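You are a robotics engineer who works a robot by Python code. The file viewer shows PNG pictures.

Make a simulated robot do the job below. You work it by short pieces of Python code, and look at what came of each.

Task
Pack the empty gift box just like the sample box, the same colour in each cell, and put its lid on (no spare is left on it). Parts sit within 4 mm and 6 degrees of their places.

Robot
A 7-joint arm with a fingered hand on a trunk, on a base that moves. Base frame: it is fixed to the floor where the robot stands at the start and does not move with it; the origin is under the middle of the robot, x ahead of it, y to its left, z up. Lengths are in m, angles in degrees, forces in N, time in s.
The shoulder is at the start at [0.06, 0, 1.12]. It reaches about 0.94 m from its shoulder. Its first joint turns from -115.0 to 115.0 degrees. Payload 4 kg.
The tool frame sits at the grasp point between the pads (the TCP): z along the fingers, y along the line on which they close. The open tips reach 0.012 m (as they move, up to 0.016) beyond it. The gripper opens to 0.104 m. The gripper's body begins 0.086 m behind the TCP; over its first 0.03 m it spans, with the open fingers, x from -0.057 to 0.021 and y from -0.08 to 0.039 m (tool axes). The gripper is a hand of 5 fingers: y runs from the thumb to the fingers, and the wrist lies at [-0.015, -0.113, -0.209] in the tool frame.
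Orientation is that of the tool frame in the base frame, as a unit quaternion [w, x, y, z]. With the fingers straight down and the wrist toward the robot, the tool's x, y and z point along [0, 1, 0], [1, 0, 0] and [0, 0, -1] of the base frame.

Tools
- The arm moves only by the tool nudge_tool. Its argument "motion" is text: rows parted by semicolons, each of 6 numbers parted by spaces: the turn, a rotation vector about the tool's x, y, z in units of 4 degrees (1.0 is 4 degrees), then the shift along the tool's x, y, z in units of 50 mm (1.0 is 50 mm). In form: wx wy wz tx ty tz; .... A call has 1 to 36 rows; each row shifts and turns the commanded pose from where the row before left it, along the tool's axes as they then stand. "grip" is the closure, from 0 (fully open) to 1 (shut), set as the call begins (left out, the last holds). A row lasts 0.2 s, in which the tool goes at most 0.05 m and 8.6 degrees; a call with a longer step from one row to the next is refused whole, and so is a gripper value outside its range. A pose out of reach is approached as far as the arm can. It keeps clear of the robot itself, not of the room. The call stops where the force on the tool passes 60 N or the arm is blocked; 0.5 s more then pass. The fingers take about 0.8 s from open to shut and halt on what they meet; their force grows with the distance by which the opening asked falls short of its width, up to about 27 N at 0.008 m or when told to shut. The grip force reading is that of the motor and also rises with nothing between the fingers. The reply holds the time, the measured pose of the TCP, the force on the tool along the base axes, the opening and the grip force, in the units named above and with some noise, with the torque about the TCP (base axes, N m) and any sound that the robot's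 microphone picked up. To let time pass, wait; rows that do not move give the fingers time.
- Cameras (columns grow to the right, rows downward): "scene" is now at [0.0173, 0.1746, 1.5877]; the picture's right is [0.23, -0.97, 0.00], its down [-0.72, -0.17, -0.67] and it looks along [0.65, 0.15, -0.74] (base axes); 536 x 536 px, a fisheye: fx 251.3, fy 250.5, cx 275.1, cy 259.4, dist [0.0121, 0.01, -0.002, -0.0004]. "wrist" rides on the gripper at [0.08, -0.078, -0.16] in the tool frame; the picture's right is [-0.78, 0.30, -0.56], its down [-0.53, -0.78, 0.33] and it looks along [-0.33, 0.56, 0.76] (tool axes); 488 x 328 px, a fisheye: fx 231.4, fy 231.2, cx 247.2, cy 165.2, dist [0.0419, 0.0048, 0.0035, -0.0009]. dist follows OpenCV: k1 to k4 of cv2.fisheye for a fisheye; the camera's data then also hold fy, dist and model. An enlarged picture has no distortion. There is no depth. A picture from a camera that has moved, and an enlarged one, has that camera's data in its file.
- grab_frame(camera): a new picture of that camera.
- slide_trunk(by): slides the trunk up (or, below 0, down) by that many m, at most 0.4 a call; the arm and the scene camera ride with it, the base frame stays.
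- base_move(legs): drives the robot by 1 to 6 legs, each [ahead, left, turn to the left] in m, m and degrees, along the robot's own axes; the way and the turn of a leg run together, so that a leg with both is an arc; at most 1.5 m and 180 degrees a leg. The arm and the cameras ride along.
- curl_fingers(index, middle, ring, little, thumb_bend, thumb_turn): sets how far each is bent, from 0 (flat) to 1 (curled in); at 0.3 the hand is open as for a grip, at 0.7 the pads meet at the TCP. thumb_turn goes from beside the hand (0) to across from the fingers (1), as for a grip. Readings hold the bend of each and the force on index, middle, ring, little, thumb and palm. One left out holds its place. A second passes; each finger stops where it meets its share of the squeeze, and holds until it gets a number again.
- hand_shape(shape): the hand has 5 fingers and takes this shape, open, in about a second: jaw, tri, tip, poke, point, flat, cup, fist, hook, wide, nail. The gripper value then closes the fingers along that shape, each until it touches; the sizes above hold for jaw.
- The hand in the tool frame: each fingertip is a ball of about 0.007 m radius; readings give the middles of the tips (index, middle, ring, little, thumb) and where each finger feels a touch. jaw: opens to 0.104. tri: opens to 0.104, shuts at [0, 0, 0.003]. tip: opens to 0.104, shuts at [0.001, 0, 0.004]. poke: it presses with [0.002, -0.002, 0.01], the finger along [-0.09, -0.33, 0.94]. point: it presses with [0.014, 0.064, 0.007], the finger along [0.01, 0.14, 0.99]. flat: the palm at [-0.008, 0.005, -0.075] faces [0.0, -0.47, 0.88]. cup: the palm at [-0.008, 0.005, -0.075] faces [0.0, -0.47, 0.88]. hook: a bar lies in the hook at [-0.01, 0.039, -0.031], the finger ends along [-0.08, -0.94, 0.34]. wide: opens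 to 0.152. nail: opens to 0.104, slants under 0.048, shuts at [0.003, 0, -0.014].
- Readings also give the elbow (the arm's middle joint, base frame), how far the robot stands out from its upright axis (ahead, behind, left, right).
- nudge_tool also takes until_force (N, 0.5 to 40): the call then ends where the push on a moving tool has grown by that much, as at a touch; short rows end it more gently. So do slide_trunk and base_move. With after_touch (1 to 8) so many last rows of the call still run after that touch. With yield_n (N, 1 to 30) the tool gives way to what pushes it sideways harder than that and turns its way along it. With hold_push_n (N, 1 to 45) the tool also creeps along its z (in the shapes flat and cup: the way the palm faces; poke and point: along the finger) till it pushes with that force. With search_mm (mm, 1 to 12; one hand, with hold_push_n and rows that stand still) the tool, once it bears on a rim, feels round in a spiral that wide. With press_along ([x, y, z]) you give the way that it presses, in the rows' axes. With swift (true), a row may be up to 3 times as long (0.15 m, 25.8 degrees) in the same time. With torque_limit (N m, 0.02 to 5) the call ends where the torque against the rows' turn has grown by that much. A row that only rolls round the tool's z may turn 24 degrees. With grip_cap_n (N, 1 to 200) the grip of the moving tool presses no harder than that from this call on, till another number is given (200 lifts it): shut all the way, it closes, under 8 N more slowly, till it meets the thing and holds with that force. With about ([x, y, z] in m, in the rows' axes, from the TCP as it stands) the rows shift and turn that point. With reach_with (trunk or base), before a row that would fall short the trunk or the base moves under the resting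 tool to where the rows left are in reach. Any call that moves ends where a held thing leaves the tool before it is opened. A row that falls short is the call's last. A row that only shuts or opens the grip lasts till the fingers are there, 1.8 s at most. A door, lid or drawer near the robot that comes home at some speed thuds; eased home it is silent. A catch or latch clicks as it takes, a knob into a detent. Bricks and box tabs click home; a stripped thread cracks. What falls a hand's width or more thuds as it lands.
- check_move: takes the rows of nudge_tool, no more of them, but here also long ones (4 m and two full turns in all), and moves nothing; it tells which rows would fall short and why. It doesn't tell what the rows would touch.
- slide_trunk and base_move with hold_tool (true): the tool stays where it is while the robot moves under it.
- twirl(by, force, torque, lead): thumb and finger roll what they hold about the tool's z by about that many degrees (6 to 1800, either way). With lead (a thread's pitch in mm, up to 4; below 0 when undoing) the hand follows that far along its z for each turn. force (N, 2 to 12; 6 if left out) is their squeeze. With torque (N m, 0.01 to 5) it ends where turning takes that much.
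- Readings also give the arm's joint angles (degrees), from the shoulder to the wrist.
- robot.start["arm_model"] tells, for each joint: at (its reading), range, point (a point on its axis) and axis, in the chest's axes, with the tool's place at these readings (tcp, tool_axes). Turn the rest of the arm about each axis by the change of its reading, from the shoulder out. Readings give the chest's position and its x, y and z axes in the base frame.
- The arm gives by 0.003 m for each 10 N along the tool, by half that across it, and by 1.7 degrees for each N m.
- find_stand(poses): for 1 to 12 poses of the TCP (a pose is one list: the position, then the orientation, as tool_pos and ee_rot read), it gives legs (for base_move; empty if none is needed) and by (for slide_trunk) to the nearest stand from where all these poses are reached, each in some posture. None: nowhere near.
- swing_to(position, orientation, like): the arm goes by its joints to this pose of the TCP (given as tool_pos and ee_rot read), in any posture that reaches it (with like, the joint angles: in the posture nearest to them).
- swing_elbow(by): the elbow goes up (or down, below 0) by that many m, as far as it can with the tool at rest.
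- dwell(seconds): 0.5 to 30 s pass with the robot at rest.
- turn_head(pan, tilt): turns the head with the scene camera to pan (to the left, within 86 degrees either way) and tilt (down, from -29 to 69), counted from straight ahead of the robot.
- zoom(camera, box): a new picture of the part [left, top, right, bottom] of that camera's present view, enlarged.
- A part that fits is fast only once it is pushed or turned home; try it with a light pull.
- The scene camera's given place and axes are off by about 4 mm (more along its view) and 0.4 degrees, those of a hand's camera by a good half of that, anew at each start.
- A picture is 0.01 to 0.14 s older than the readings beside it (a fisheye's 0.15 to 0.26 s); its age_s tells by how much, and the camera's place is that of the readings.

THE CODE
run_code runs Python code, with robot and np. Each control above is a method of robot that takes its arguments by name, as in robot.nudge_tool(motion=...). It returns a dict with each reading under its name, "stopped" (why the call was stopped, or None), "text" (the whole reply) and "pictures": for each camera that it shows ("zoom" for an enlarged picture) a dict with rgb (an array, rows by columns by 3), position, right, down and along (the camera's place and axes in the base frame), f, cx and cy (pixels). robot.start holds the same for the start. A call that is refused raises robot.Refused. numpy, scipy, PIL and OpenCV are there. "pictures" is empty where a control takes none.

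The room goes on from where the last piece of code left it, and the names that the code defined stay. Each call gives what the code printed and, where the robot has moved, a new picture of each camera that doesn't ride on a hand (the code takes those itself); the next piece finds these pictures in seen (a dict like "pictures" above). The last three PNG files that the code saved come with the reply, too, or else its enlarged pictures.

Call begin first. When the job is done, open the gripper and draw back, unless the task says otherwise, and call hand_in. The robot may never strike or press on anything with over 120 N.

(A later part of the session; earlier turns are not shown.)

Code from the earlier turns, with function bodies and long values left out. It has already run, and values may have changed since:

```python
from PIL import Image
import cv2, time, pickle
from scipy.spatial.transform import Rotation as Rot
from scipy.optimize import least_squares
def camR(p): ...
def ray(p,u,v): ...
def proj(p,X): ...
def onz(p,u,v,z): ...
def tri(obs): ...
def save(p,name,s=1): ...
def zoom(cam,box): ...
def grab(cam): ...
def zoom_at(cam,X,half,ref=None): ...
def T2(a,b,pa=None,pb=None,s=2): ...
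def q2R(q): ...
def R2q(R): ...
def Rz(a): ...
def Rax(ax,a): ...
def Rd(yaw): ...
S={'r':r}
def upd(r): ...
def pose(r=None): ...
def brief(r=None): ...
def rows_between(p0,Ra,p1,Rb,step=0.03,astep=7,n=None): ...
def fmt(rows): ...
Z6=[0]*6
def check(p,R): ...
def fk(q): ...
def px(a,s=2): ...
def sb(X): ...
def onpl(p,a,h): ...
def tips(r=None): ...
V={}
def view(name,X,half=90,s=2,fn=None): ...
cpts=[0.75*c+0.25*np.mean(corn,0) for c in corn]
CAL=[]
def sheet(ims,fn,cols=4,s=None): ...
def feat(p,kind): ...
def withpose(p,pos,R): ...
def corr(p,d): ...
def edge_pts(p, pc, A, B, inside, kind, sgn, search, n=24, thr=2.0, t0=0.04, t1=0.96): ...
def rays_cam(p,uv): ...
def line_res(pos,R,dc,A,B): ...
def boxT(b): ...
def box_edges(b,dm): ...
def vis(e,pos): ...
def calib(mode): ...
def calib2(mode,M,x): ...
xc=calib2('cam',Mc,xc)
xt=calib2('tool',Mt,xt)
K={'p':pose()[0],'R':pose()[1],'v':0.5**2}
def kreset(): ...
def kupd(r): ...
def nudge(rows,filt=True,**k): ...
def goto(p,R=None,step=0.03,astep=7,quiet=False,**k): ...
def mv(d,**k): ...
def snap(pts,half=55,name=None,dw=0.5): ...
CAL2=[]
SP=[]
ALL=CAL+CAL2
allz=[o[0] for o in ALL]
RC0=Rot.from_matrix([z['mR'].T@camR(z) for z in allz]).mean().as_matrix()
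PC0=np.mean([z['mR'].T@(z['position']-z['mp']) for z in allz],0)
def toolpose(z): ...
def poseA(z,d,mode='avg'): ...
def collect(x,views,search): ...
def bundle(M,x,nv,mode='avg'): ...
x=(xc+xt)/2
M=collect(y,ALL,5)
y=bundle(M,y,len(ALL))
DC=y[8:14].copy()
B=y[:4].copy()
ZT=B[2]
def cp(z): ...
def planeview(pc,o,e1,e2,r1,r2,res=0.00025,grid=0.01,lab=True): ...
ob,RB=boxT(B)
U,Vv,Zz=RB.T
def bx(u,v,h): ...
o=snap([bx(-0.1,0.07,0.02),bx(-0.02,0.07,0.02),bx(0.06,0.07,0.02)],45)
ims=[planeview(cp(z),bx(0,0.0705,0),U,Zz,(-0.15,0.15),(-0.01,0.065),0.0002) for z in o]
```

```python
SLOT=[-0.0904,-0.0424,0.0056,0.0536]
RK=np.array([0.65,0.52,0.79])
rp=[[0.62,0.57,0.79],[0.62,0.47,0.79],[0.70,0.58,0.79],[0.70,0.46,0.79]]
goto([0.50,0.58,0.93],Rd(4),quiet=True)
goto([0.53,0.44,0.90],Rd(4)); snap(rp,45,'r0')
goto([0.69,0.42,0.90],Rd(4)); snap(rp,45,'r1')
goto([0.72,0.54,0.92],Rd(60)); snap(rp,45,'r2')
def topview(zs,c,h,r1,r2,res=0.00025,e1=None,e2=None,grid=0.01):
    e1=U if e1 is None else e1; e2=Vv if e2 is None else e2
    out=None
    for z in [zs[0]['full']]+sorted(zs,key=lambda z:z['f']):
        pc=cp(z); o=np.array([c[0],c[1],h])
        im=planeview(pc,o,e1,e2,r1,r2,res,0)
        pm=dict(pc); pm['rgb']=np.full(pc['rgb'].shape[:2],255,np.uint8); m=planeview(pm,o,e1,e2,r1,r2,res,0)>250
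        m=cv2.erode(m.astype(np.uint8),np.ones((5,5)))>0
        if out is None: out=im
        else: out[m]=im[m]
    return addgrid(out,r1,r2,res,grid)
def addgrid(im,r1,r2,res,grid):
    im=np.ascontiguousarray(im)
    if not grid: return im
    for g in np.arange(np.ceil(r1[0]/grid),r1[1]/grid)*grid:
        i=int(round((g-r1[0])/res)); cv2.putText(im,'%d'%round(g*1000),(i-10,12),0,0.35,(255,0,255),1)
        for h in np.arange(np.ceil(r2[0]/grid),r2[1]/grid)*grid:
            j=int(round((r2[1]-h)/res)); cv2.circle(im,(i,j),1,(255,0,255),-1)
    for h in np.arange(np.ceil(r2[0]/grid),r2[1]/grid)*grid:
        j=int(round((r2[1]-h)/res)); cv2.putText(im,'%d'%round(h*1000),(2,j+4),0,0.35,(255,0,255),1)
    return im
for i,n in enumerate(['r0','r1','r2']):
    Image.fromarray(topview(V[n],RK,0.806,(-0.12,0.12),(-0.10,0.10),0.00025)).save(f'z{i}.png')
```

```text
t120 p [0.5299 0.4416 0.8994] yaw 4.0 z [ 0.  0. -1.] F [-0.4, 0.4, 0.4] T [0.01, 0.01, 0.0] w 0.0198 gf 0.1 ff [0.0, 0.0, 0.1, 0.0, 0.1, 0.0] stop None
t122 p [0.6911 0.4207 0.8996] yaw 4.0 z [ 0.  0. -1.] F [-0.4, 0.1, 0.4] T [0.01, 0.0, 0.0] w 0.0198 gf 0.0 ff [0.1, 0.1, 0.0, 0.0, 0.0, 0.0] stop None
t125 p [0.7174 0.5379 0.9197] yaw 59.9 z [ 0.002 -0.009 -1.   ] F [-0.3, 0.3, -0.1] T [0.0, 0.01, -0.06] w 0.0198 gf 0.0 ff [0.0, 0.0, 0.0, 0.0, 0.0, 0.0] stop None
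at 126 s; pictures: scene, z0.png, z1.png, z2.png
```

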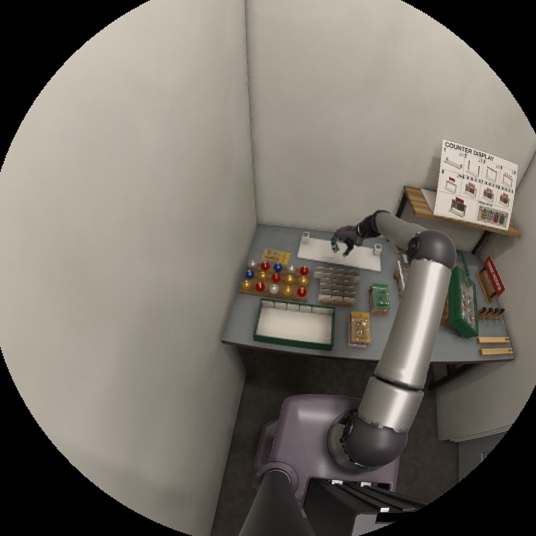

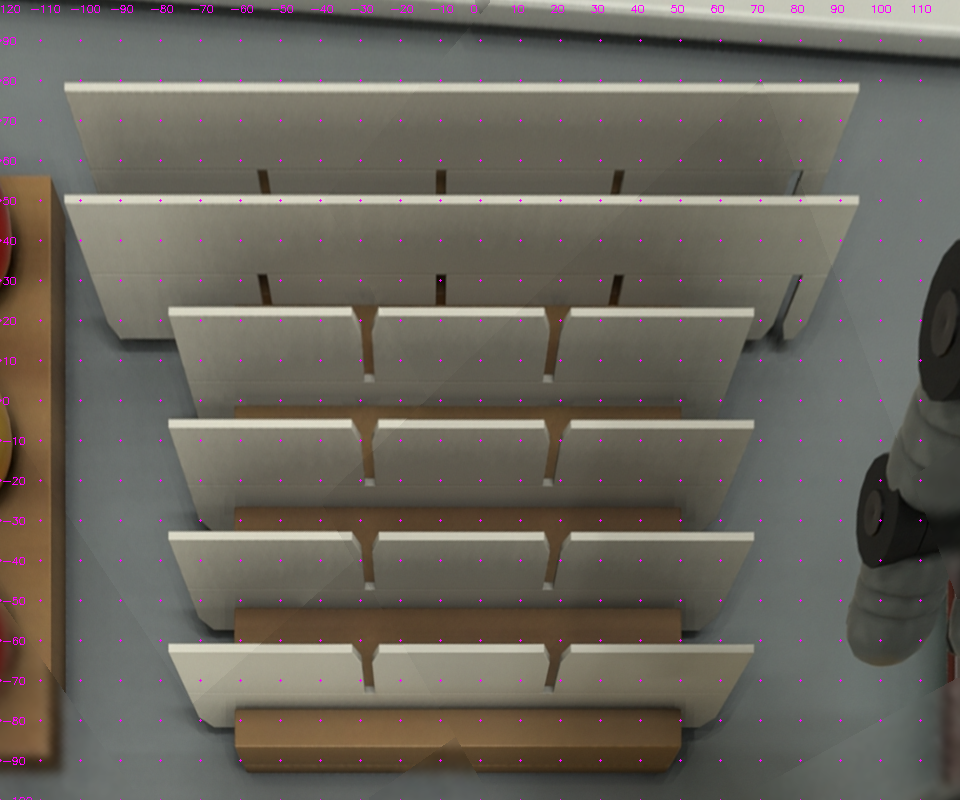

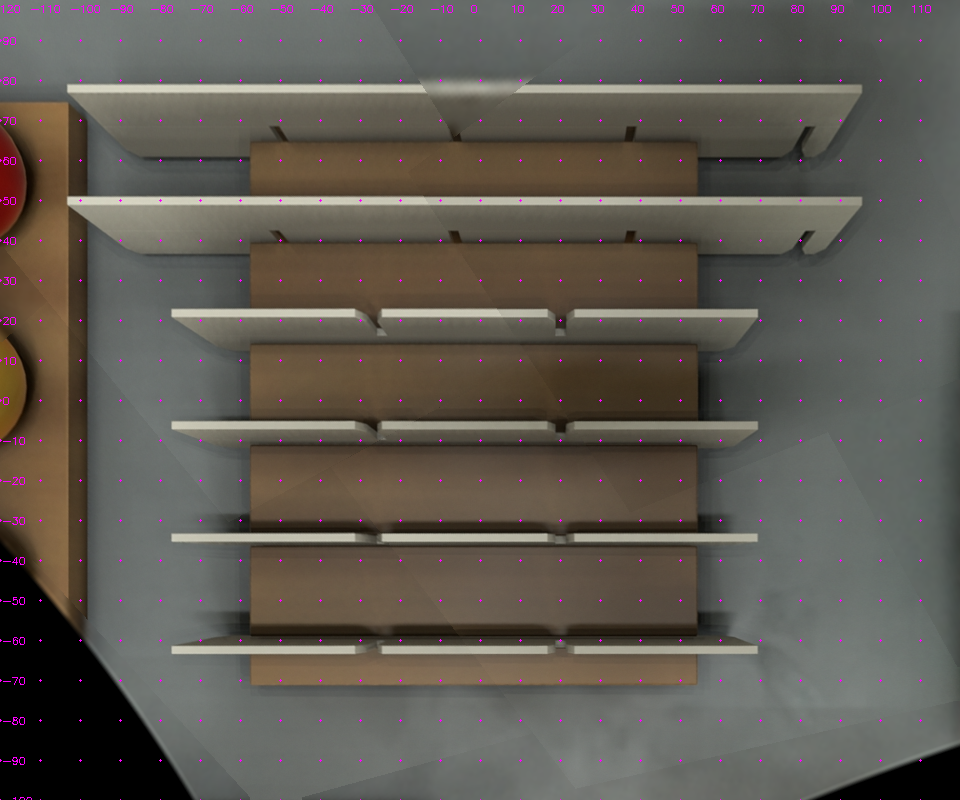

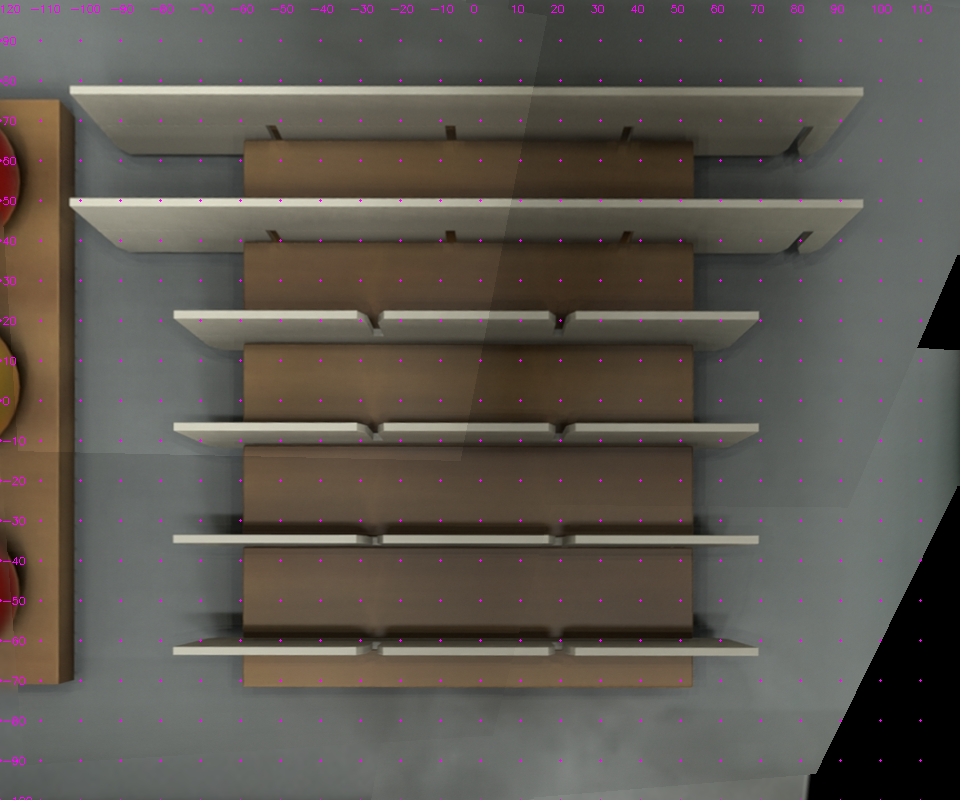

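```python
YAW=np.degrees(B[3])
DV=[-0.0622,-0.0342,-0.0062,0.0218,0.0498,0.0778]
def rack(i,z,du=0): 
    X=RK+U*(-0.004+du)+Vv*DV[i]; X[2]=z; return X
goto(rack(0,0.90),Rd(YAW),quiet=True)
nudge([Z6]*2,grip=0.89); tips()
goto(rack(0,0.825),Rd(YAW),step=0.015)
def tcpzoom(half=45,off=(0,0,0.004),fn='z.png',s=2):
    o=snap([K['p']+K['R']@np.array(off)],half); 
    if fn: save(o[0],fn,s)
    return o[0]
def draw(z,pts=(),segs=(),s=2,pc=None,col=(255,0,255)):
    pc=pc or cp(z); im=cv2.resize(z['rgb'],None,fx=s,fy=s,interpolation=cv2.INTER_CUBIC)
    f=lambda X:(proj(pc,X)+0.5)*s-0.5
    for X in pts: u=f(X)[0]; cv2.circle(im,(int(round(u[0])),int(round(u[1]))),3,col,-1)
    for a,b in segs:
        u=f(np.linspace(a,b,12)); cv2.polylines(im,[np.round(u*16).astype(np.int32)],False,col,1,cv2.LINE_AA,4)
    return im
z=tcpzoom(50,fn=None)
tp,tR=toolpose(z); tipsW=[tp+tR@np.array(t) for t in S['r']['fingertips']]
Image.fromarray(draw(z,[tipsW[0],tipsW[1],tipsW[4],tp],[(rack(0,0.806,-0.073),rack(0,0.806,0.073))])).save('z0.png')
sc=grab('scene'); save(zoom_at('scene',K['p'],25,sc),'z1.png',2)
```

```text
tri w 0.0106 bend [0.65, 0.66, 0.95, 0.96, 0.66, 1.0] 
 [[ 0.009   0.0132  0.004 ]
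 [-0.0082  0.0131  0.004 ]
 [-0.0254 -0.007  -0.0563]
 [-0.0366 -0.0083 -0.0628]
 [ 0.     -0.0143  0.0031]]
t132 p [0.5886 0.5194 0.8229] yaw 3.7 z [-0.001  0.001 -1.   ] F [0.6, 0.2, 0.0] T [-0.01, 0.0, 0.02] w 0.0109 gf 0.1 ff [0.0, 0.0, 0.0, 0.0, 0.1, 0.0] stop None
at 132 s; pictures: scene, z0.png, z1.png
```

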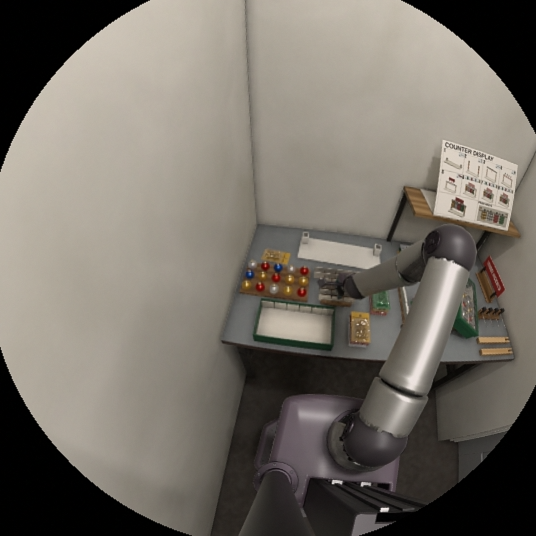

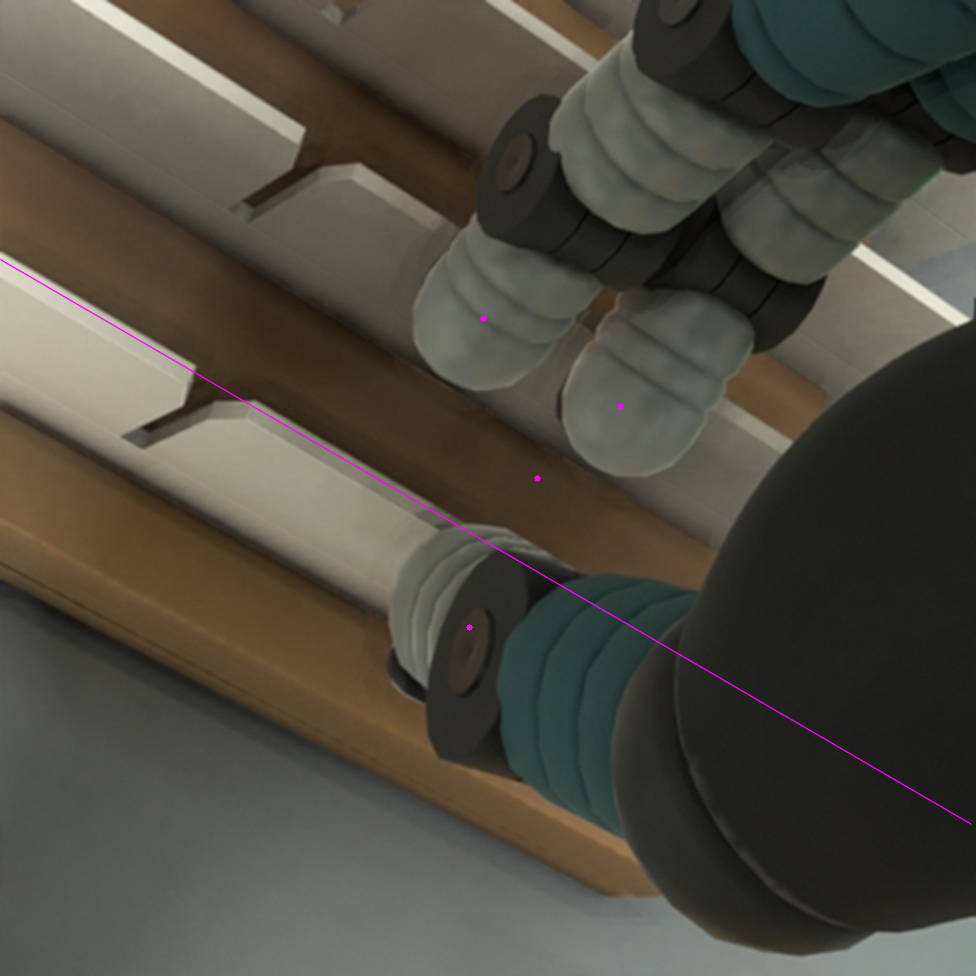

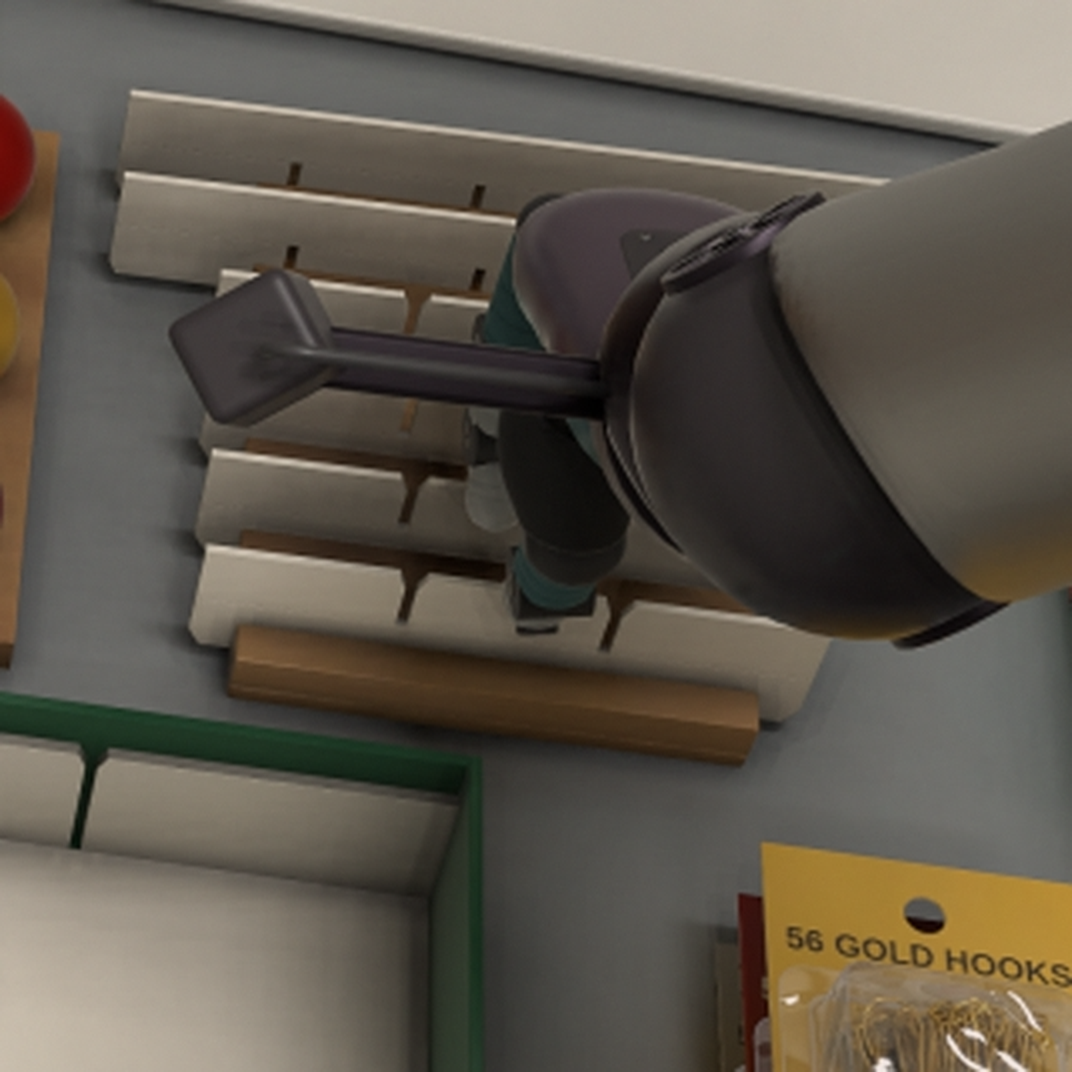

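```python
print(K['p'],toolpose(z)[0])
goto(rack(0,0.802),Rd(YAW),step=0.004,until_force=3)
z=tcpzoom(50,fn=None); print(toolpose(z)[0]); print(S['r']['text'])
Image.fromarray(draw(z,[],[(rack(0,0.806,-0.073),rack(0,0.806,0.073))])).save('z0.png')
```

```text
[0.5879 0.5198 0.8245] [0.5884 0.5197 0.8228]
STOPPED stopped in row 6: the force on the tool changed by as much as was asked; the commanded pose now lies on the row's line, as far along as the tool got
t134 p [0.588  0.5194 0.8077] yaw 3.7 z [ 0.001  0.001 -1.   ] F [-0.4, -0.6, 0.1] T [-0.02, -0.03, -0.01] w 0.0101 gf 0.1 ff [0.0, 0.8, 0.0, 0.0, 0.0, 0.0] stop stopped in row 6: the force on the tool changed by as much as was asked; the commanded pose now lies on the row's line, as far along as the tool got
[0.5881 0.5201 0.8076]
time: 134.9
tool_pos: [0.5879, 0.5196, 0.8077]
ee_rot: [-0.001, 0.684, 0.73, 0.0]
wrist_force: [-0.6, 0.7, 1.3]
mean force: [0.04, 0.11, 0.99]
torque: [0.0, 0.02, -0.02]
gripper_width: 0.0102
gripper_force: 0.0
shape: tri
bend: [0.65, 0.65, 0.95, 0.96, 0.66, 1.0]
finger forces: [0.0, 0.5, 0.0, 0.0, 0.0, 0.0]
fingertips: [[0.009, 0.0132, 0.004], [-0.0094, 0.0126, 0.0042], [-0.0254, -0.007, -0.0563], [-0.0366, -0.0083, -0.0628], [0.0, -0.0143, 0.0031]]
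touch: [-, [-0.0086, 0.028, 0.002], -, -, -]
joint angles: [14.2, 57.8, 23.2, 103.6, 36.5, -21.0, -50.5]
elbow: [0.3458, 0.3888, 1.3266]
trunk travel left (down, up): [-0.721, 0.269]
robot x, y, heading: [0.0018, 0.4614, 0.1]
stands out: [0.642, 0.276, 0.276, 0.276]
chest position: [0.0022, 0.4645, 1.14]
chest axes: [[1.0, 0.0, -0.0018], [0.0, 1.0, -0.0005], [0.0018, 0.0005, 1.0]]
head pan, tilt: [13.1, 48.1]
at 135 s; pictures: scene, z0.png
```

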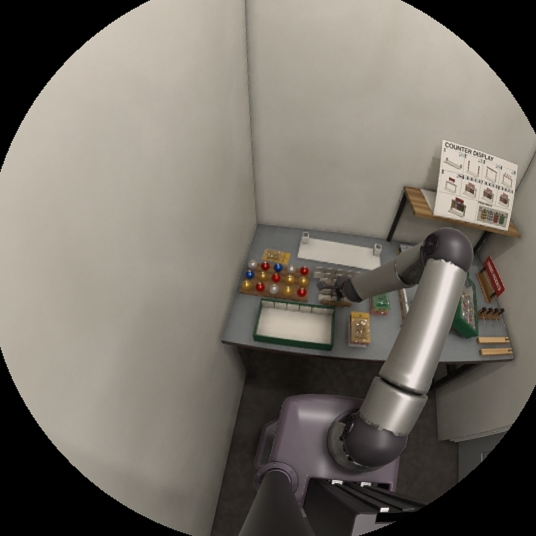

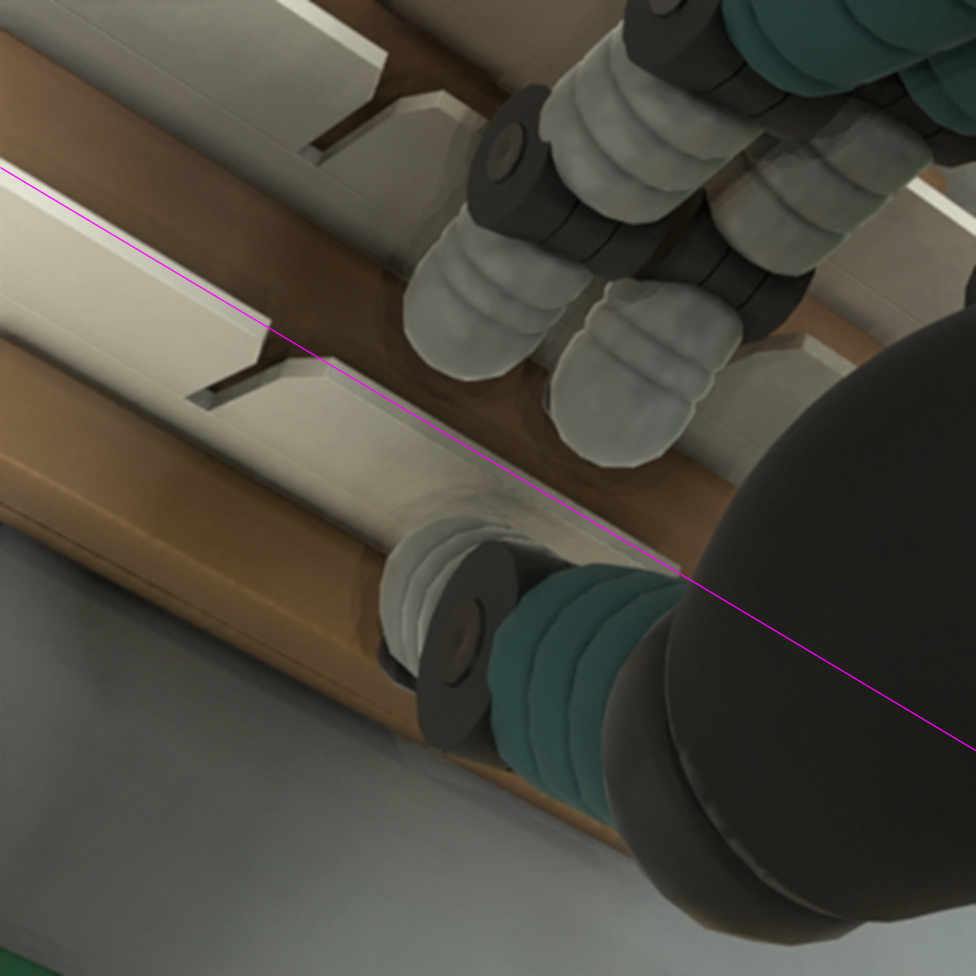

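```python
def touch(r=None):
    r=r or S['r']; print('touch',r.get('touch'),'ff',r['finger forces'],'F',r.get('mean force',r['wrist_force']),'w',r['gripper_width'],'p',r['tool_pos'])
nudge([Z6]*3,grip=0.95); touch(); tips()
goto(rack(0,0.8035)-Vv*0.0005,Rd(YAW),step=0.002,until_force=2); nudge([Z6]*3); touch()
z=tcpzoom(50,fn=None); print(toolpose(z)[0])
Image.fromarray(draw(z,[],[(rack(0,0.806,-0.073),rack(0,0.806,0.073))])).save('z0.png')
```

```text
touch [[0.0082, 0.002, 0.003], [-0.009, 0.002, 0.0026], None, None, [0.0001, 0.0003, 0.0022]] ff [1.6, 1.5, 0.1, 0.0, 3.2, 0.0] F [0.27, -0.08, 0.2] w 0.0045 p [0.588, 0.5195, 0.8077]
tri w 0.0045 bend [0.7, 0.7, 1.0, 1.0, 0.68, 1.0] 
 [[ 0.0076  0.0085  0.0027]
 [-0.0084  0.0079  0.0035]
 [-0.0249 -0.0047 -0.0632]
 [-0.037  -0.0065 -0.0686]
 [-0.0001 -0.006   0.0023]]
t138 p [0.586  0.5191 0.8033] yaw 3.7 z [ 0.001  0.001 -1.   ] F [-0.1, 0.2, 1.0] T [-0.04, -0.03, -0.03] w 0.0056 gf 2.6 ff [0.1, 1.7, 0.1, 0.1, 0.2, 0.0] stop None
touch [None, [-0.0088, 0.001, 0.0044], None, None, [-0.0009, -0.0009, 0.0029]] ff [0.2, 0.4, 0.0, 0.1, 0.6, 0.1] F [-0.45, 0.01, 0.99] w 0.0018 p [0.5863, 0.5192, 0.8029]
[0.5859 0.5194 0.8032]
at 140 s; pictures: scene, z0.png
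```

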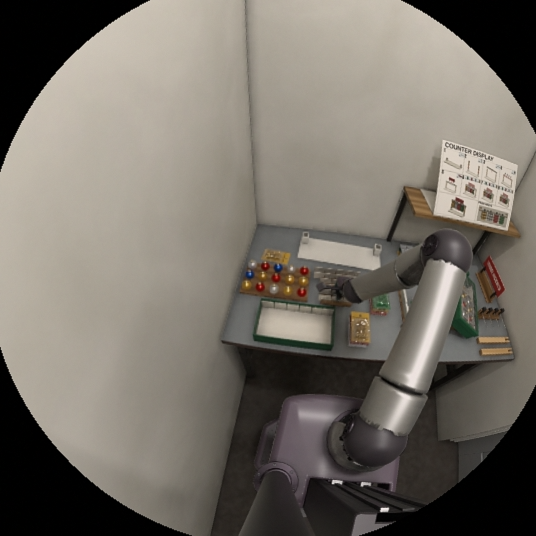

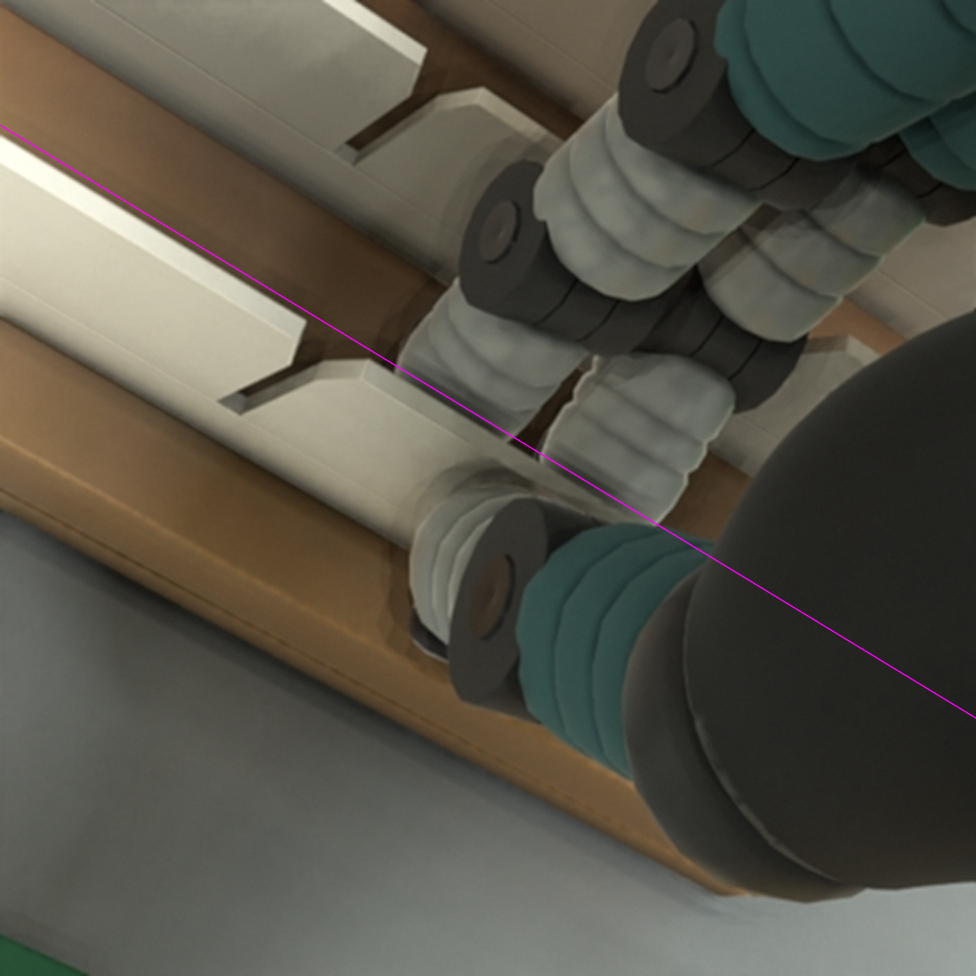

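```python
nudge([[0,0,0,0,0.0012/0.05,0],Z6,Z6]); touch()
nudge([Z6]*4,grip=1.0,grip_cap_n=12); touch(); tips()
r=nudge([[0,0,0,0,0,-0.004/0.05]]*7+[[0,0,0,0,0,-0.012/0.05]]*5+[Z6]*2); touch(); brief()
def held_snap(L=0.146,half=42):
    return snap([K['p']+K['R']@np.array([x,0,0.02]) for x in (L/2-0.012,0.02,-L/2+0.02)],half)
o=held_snap(); sheet(o+[o[0]['full']],'s.png',cols=2)
```

```text
touch [[0.0089, 0.0003, 0.0042], [-0.0088, -0.0002, 0.0041], None, None, [0.0, -0.0008, 0.0027]] ff [0.3, 1.1, 0.0, 0.0, 0.8, 0.0] F [-0.49, 0.35, 0.08] w 0.0003 p [0.5885, 0.5202, 0.804]
touch [[0.0071, 0.001, 0.0035], [-0.0092, 0.0005, 0.0032], None, None, [0.0005, -0.0004, 0.0025]] ff [5.3, 5.0, 0.0, 0.0, 10.0, 0.1] F [-0.23, -0.45, 0.25] w 0.0003 p [0.5887, 0.5202, 0.804]
tri w 0.0003 bend [0.7, 0.7, 1.0, 1.0, 0.71, 1.0] 
 [[ 0.0075  0.0055  0.0039]
 [-0.0089  0.0062  0.0023]
 [-0.0251 -0.0067 -0.0637]
 [-0.0356 -0.0072 -0.0689]
 [ 0.0007 -0.0054  0.0026]]
touch [[0.0075, 0.0003, 0.0026], [-0.0091, 0.0, 0.004], None, None, [0.0, -0.0011, 0.003]] ff [5.3, 5.0, 0.0, 0.0, 10.2, 0.0] F [0.18, 0.16, -0.25] w 0.0003 p [0.588, 0.5196, 0.8903]
t145 p [0.588  0.5196 0.8903] yaw 3.7 z [-0.001  0.001 -1.   ] F [-0.8, 0.7, -0.4] T [0.02, -0.03, -0.04] w 0.0003 gf 12.0 ff [5.3, 5.0, 0.0, 0.0, 10.2, 0.0] stop None
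at 145 s; pictures: scene, s.png
```

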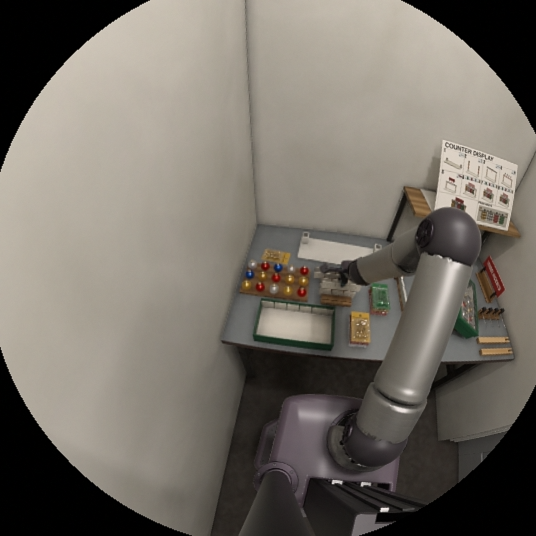

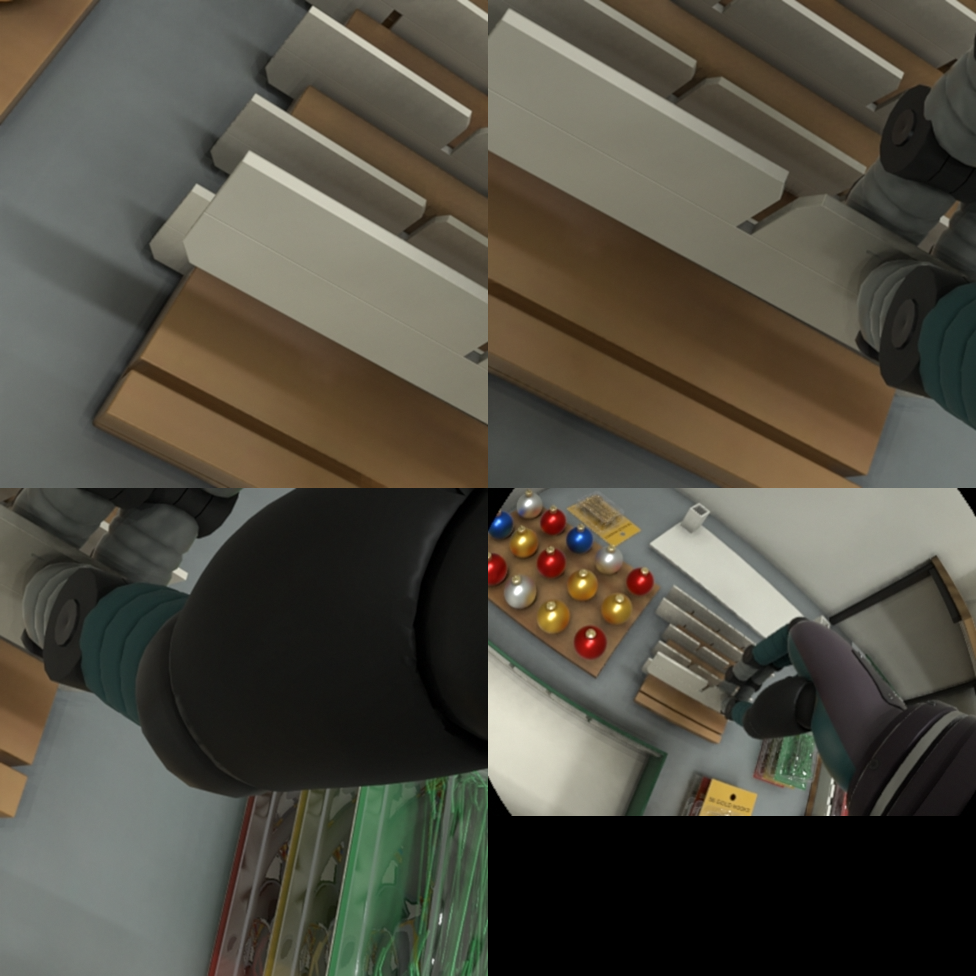

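```python
def mosaic(zs,o,e1,e2,r1,r2,res=0.00025,grid=0.01,camf=None):
    out=None; camf=camf or cp
    for z in [zs[0]['full']]+sorted(zs,key=lambda z:z['f']):
        pc=camf(z); im=planeview(pc,o,e1,e2,r1,r2,res,0)
        pm=dict(pc); pm['rgb']=np.full(pc['rgb'].shape[:2],255,np.uint8); m=planeview(pm,o,e1,e2,r1,r2,res,0)>250
        m=cv2.erode(m.astype(np.uint8),np.ones((5,5)))>0
        if out is None: out=im
        else: out[m]=im[m]
    return addgrid(out,r1,r2,res,grid)
def ct(z): # camera in the tool frame
    return withpose(z,PC0+RC0@DC[:3],RC0@Rot.from_rotvec(DC[3:]).as_matrix())
a=mosaic(V['r0'],rack(0,ZT)-Vv*0.001,U,Zz,(-0.11,0.11),(-0.005,0.055),0.00016,0.005*2)
b=mosaic(V['r0'],rack(4,ZT)-Vv*0.001,U,Zz,(-0.11,0.11),(-0.005,0.055),0.00016,0.005*2)
c=mosaic(o,[0,-0.001,0],[-1,0,0],[0,0,-1],(-0.11,0.11),(-0.05,0.01),0.00016,0.01,ct)
sheet([a,b,c],'s.png',cols=1)
```

```text
at 145 s; pictures: s.png
```

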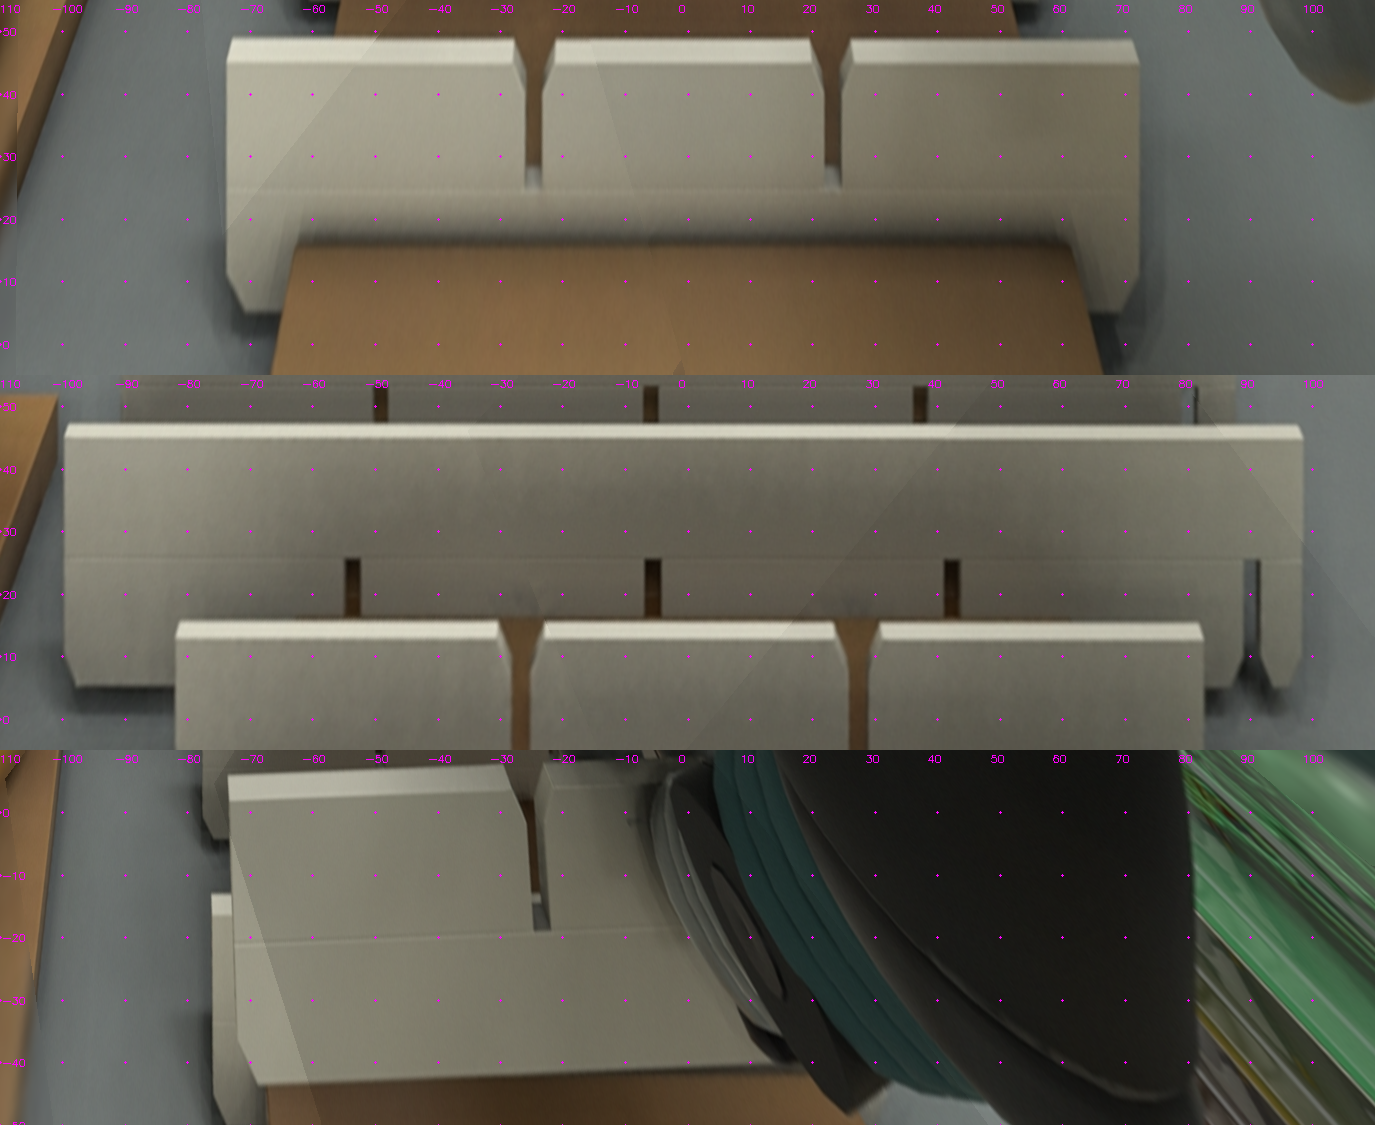

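```python
mv([0,0,0.03],quiet=True)
INS=bx(-0.10,0,0.16)
goto(INS,Rd(YAW+90),step=0.02,astep=5); touch()
# divider frame: origin top centre, x along length (tool x), y thickness, z down
def div_edges(kind):
    if kind=='s':
        h=0.073; E=[((0.029,-.001,0),(h,-.001,0),(0,0,-1),'lum',1),((0.029,.001,0),(h,.001,0),(0,-1,0),'lum',1),
           ((0.004,-.001,.04),(h-.003,-.001,.04),(0,0,-1),'lum',1),((h,-.001,0),(h,-.001,.034),(-1,0,0),'lum',1),((h,-.001,0.034),(h-.003,-.001,.04),(-1,0,0),'lum',1),
           ((0.0253,-.001,.005),(0.0253,-.001,.015),(1,0,0),'lum',1),((0.0227,-.001,.0204),(0.0253,-.001,.0204),(0,0,1),'lum',1)]
    else:
        h=0.0992; E=[((0.02,-.001,0),(h,-.001,0),(0,0,-1),'lum',1),((0.02,.001,0),(h,.001,0),(0,-1,0),'lum',1),
           ((0.058,-.001,.04),(h-.003,-.001,.04),(0,0,-1),'lum',1),((0.011,-.001,.04),(0.048,-.001,.04),(0,0,-1),'lum',1),((h,-.001,0),(h,-.001,.034),(-1,0,0),'lum',1),
           ((0.0545,-.001,.0204),(0.0545,-.001,.034),(1,0,0),'lum',1)]
    return E
def fit_div(zs,kind,x0=None,searches=(22,10,4),show=True,gx=0.0):
    E=div_edges(kind); x=np.array([gx,0,-0.003,0,0,0.]) if x0 is None else np.array(x0)
    def W(x,p): return x[:3]+Rot.from_rotvec(x[3:]).as_matrix()@np.array(p,float)
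    for it,se in enumerate(searches):
        M=[]
        for z in zs:
            pc=ct(z); Rm=Rot.from_rotvec(x[3:]).as_matrix()
            for k,e in enumerate(E):
                if it==0 and np.linalg.norm(np.subtract(e[0],e[1]))<0.02: continue
                if it==0 and k==0: continue
                ln=np.linalg.norm(np.subtract(e[0],e[1]))
                uv=edge_pts(z,pc,W(x,e[0]),W(x,e[1]),Rm@np.array(e[2],float),e[3],e[4],se if k else min(se,4),n=int(min(20,max(4,ln/0.0015))),thr=1.5,t0=0.12,t1=0.88)
                if len(uv): M.append((z,k,rays_cam(z,uv),uv))
        pc=ct(zs[0]); pos=pc['position']; R=camR(pc)
        def res(x):
            e=np.concatenate([line_res(pos,R,dc,W(x,E[k][0]),W(x,E[k][1])) for z,k,dc,uv in M]); e=np.sign(e)*np.sqrt(2*0.25*(np.sqrt(1+e*e/0.25)-1))
            g=Rot.from_rotvec(x[3:]).as_matrix().T@(np.array([0,-0.0002,0.003])-x[:3])
            return np.r_[e,g[1]/0.0005,(x[0]-gx)/0.002,x[3:]/np.radians([10,3,3])]
        s=least_squares(res,x,x_scale=0.001); x=s.x
    sd=np.sqrt(np.diag(np.linalg.inv(s.jac.T@s.jac)))
    print('div t',(x[:3]*1000).round(2),'rot',np.degrees(x[3:]).round(2),'med',np.median(abs(s.fun)).round(2),'p90',np.percentile(abs(s.fun),90).round(2),'n',len(s.fun),'sd',(sd[:3]*1000).round(2),np.degrees(sd[3:]).round(2))
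    if show:
        ims=[]
        for z in zs:
            im=draw(z,[],[(W(x,e[0]),W(x,e[1])) for e in E],pc=ct(z),s=1.5)
            for zz,k,dc,uv in M:
                if zz is z:
                    for u in uv: cv2.circle(im,(int((u[0]+.5)*1.5),int((u[1]+.5)*1.5)),1,(0,255,0),-1)
            ims.append(im)
        sheet(ims,'fit.png',cols=2)
    return x
def held_snap(kind='s'):
    xs=(0.055,0.03) if kind=='s' else (0.075,0.035)
    return snap([K['p']+K['R']@np.array([x,0,0.02]) for x in xs],42)
o=held_snap(); hx=fit_div(o,'s',x0=[0,0,-0.003,np.radians(3),0,0])
sc=grab('scene'); save(zoom_at('scene',K['p'],30,sc),'z1.png',2)
```

```text
t150 p [0.4383 0.7618 0.9232] yaw 93.9 z [-0.004 -0.004 -1.   ] F [-0.8, -0.2, 0.4] T [-0.03, -0.03, 0.01] w 0.0003 gf 11.9 ff [5.5, 4.6, 0.0, 0.0, 10.3, 0.1] stop None
touch [[0.0075, -0.0007, 0.0031], [-0.0089, 0.0009, 0.0023], None, None, [-0.0004, -0.0011, 0.004]] ff [5.5, 4.6, 0.0, 0.0, 10.3, 0.1] F [-0.8, -0.2, 0.4] w 0.0003 p [0.4383, 0.7618, 0.9232]
div t [ 0.47 -0.17 -4.1 ] rot [ 2.48 -1.19 -3.05] med 0.14 p90 0.25 n 191 sd [0.07 0.13 0.32] [0.08 0.21 0.12]
at 151 s; pictures: scene, fit.png, z1.png
```

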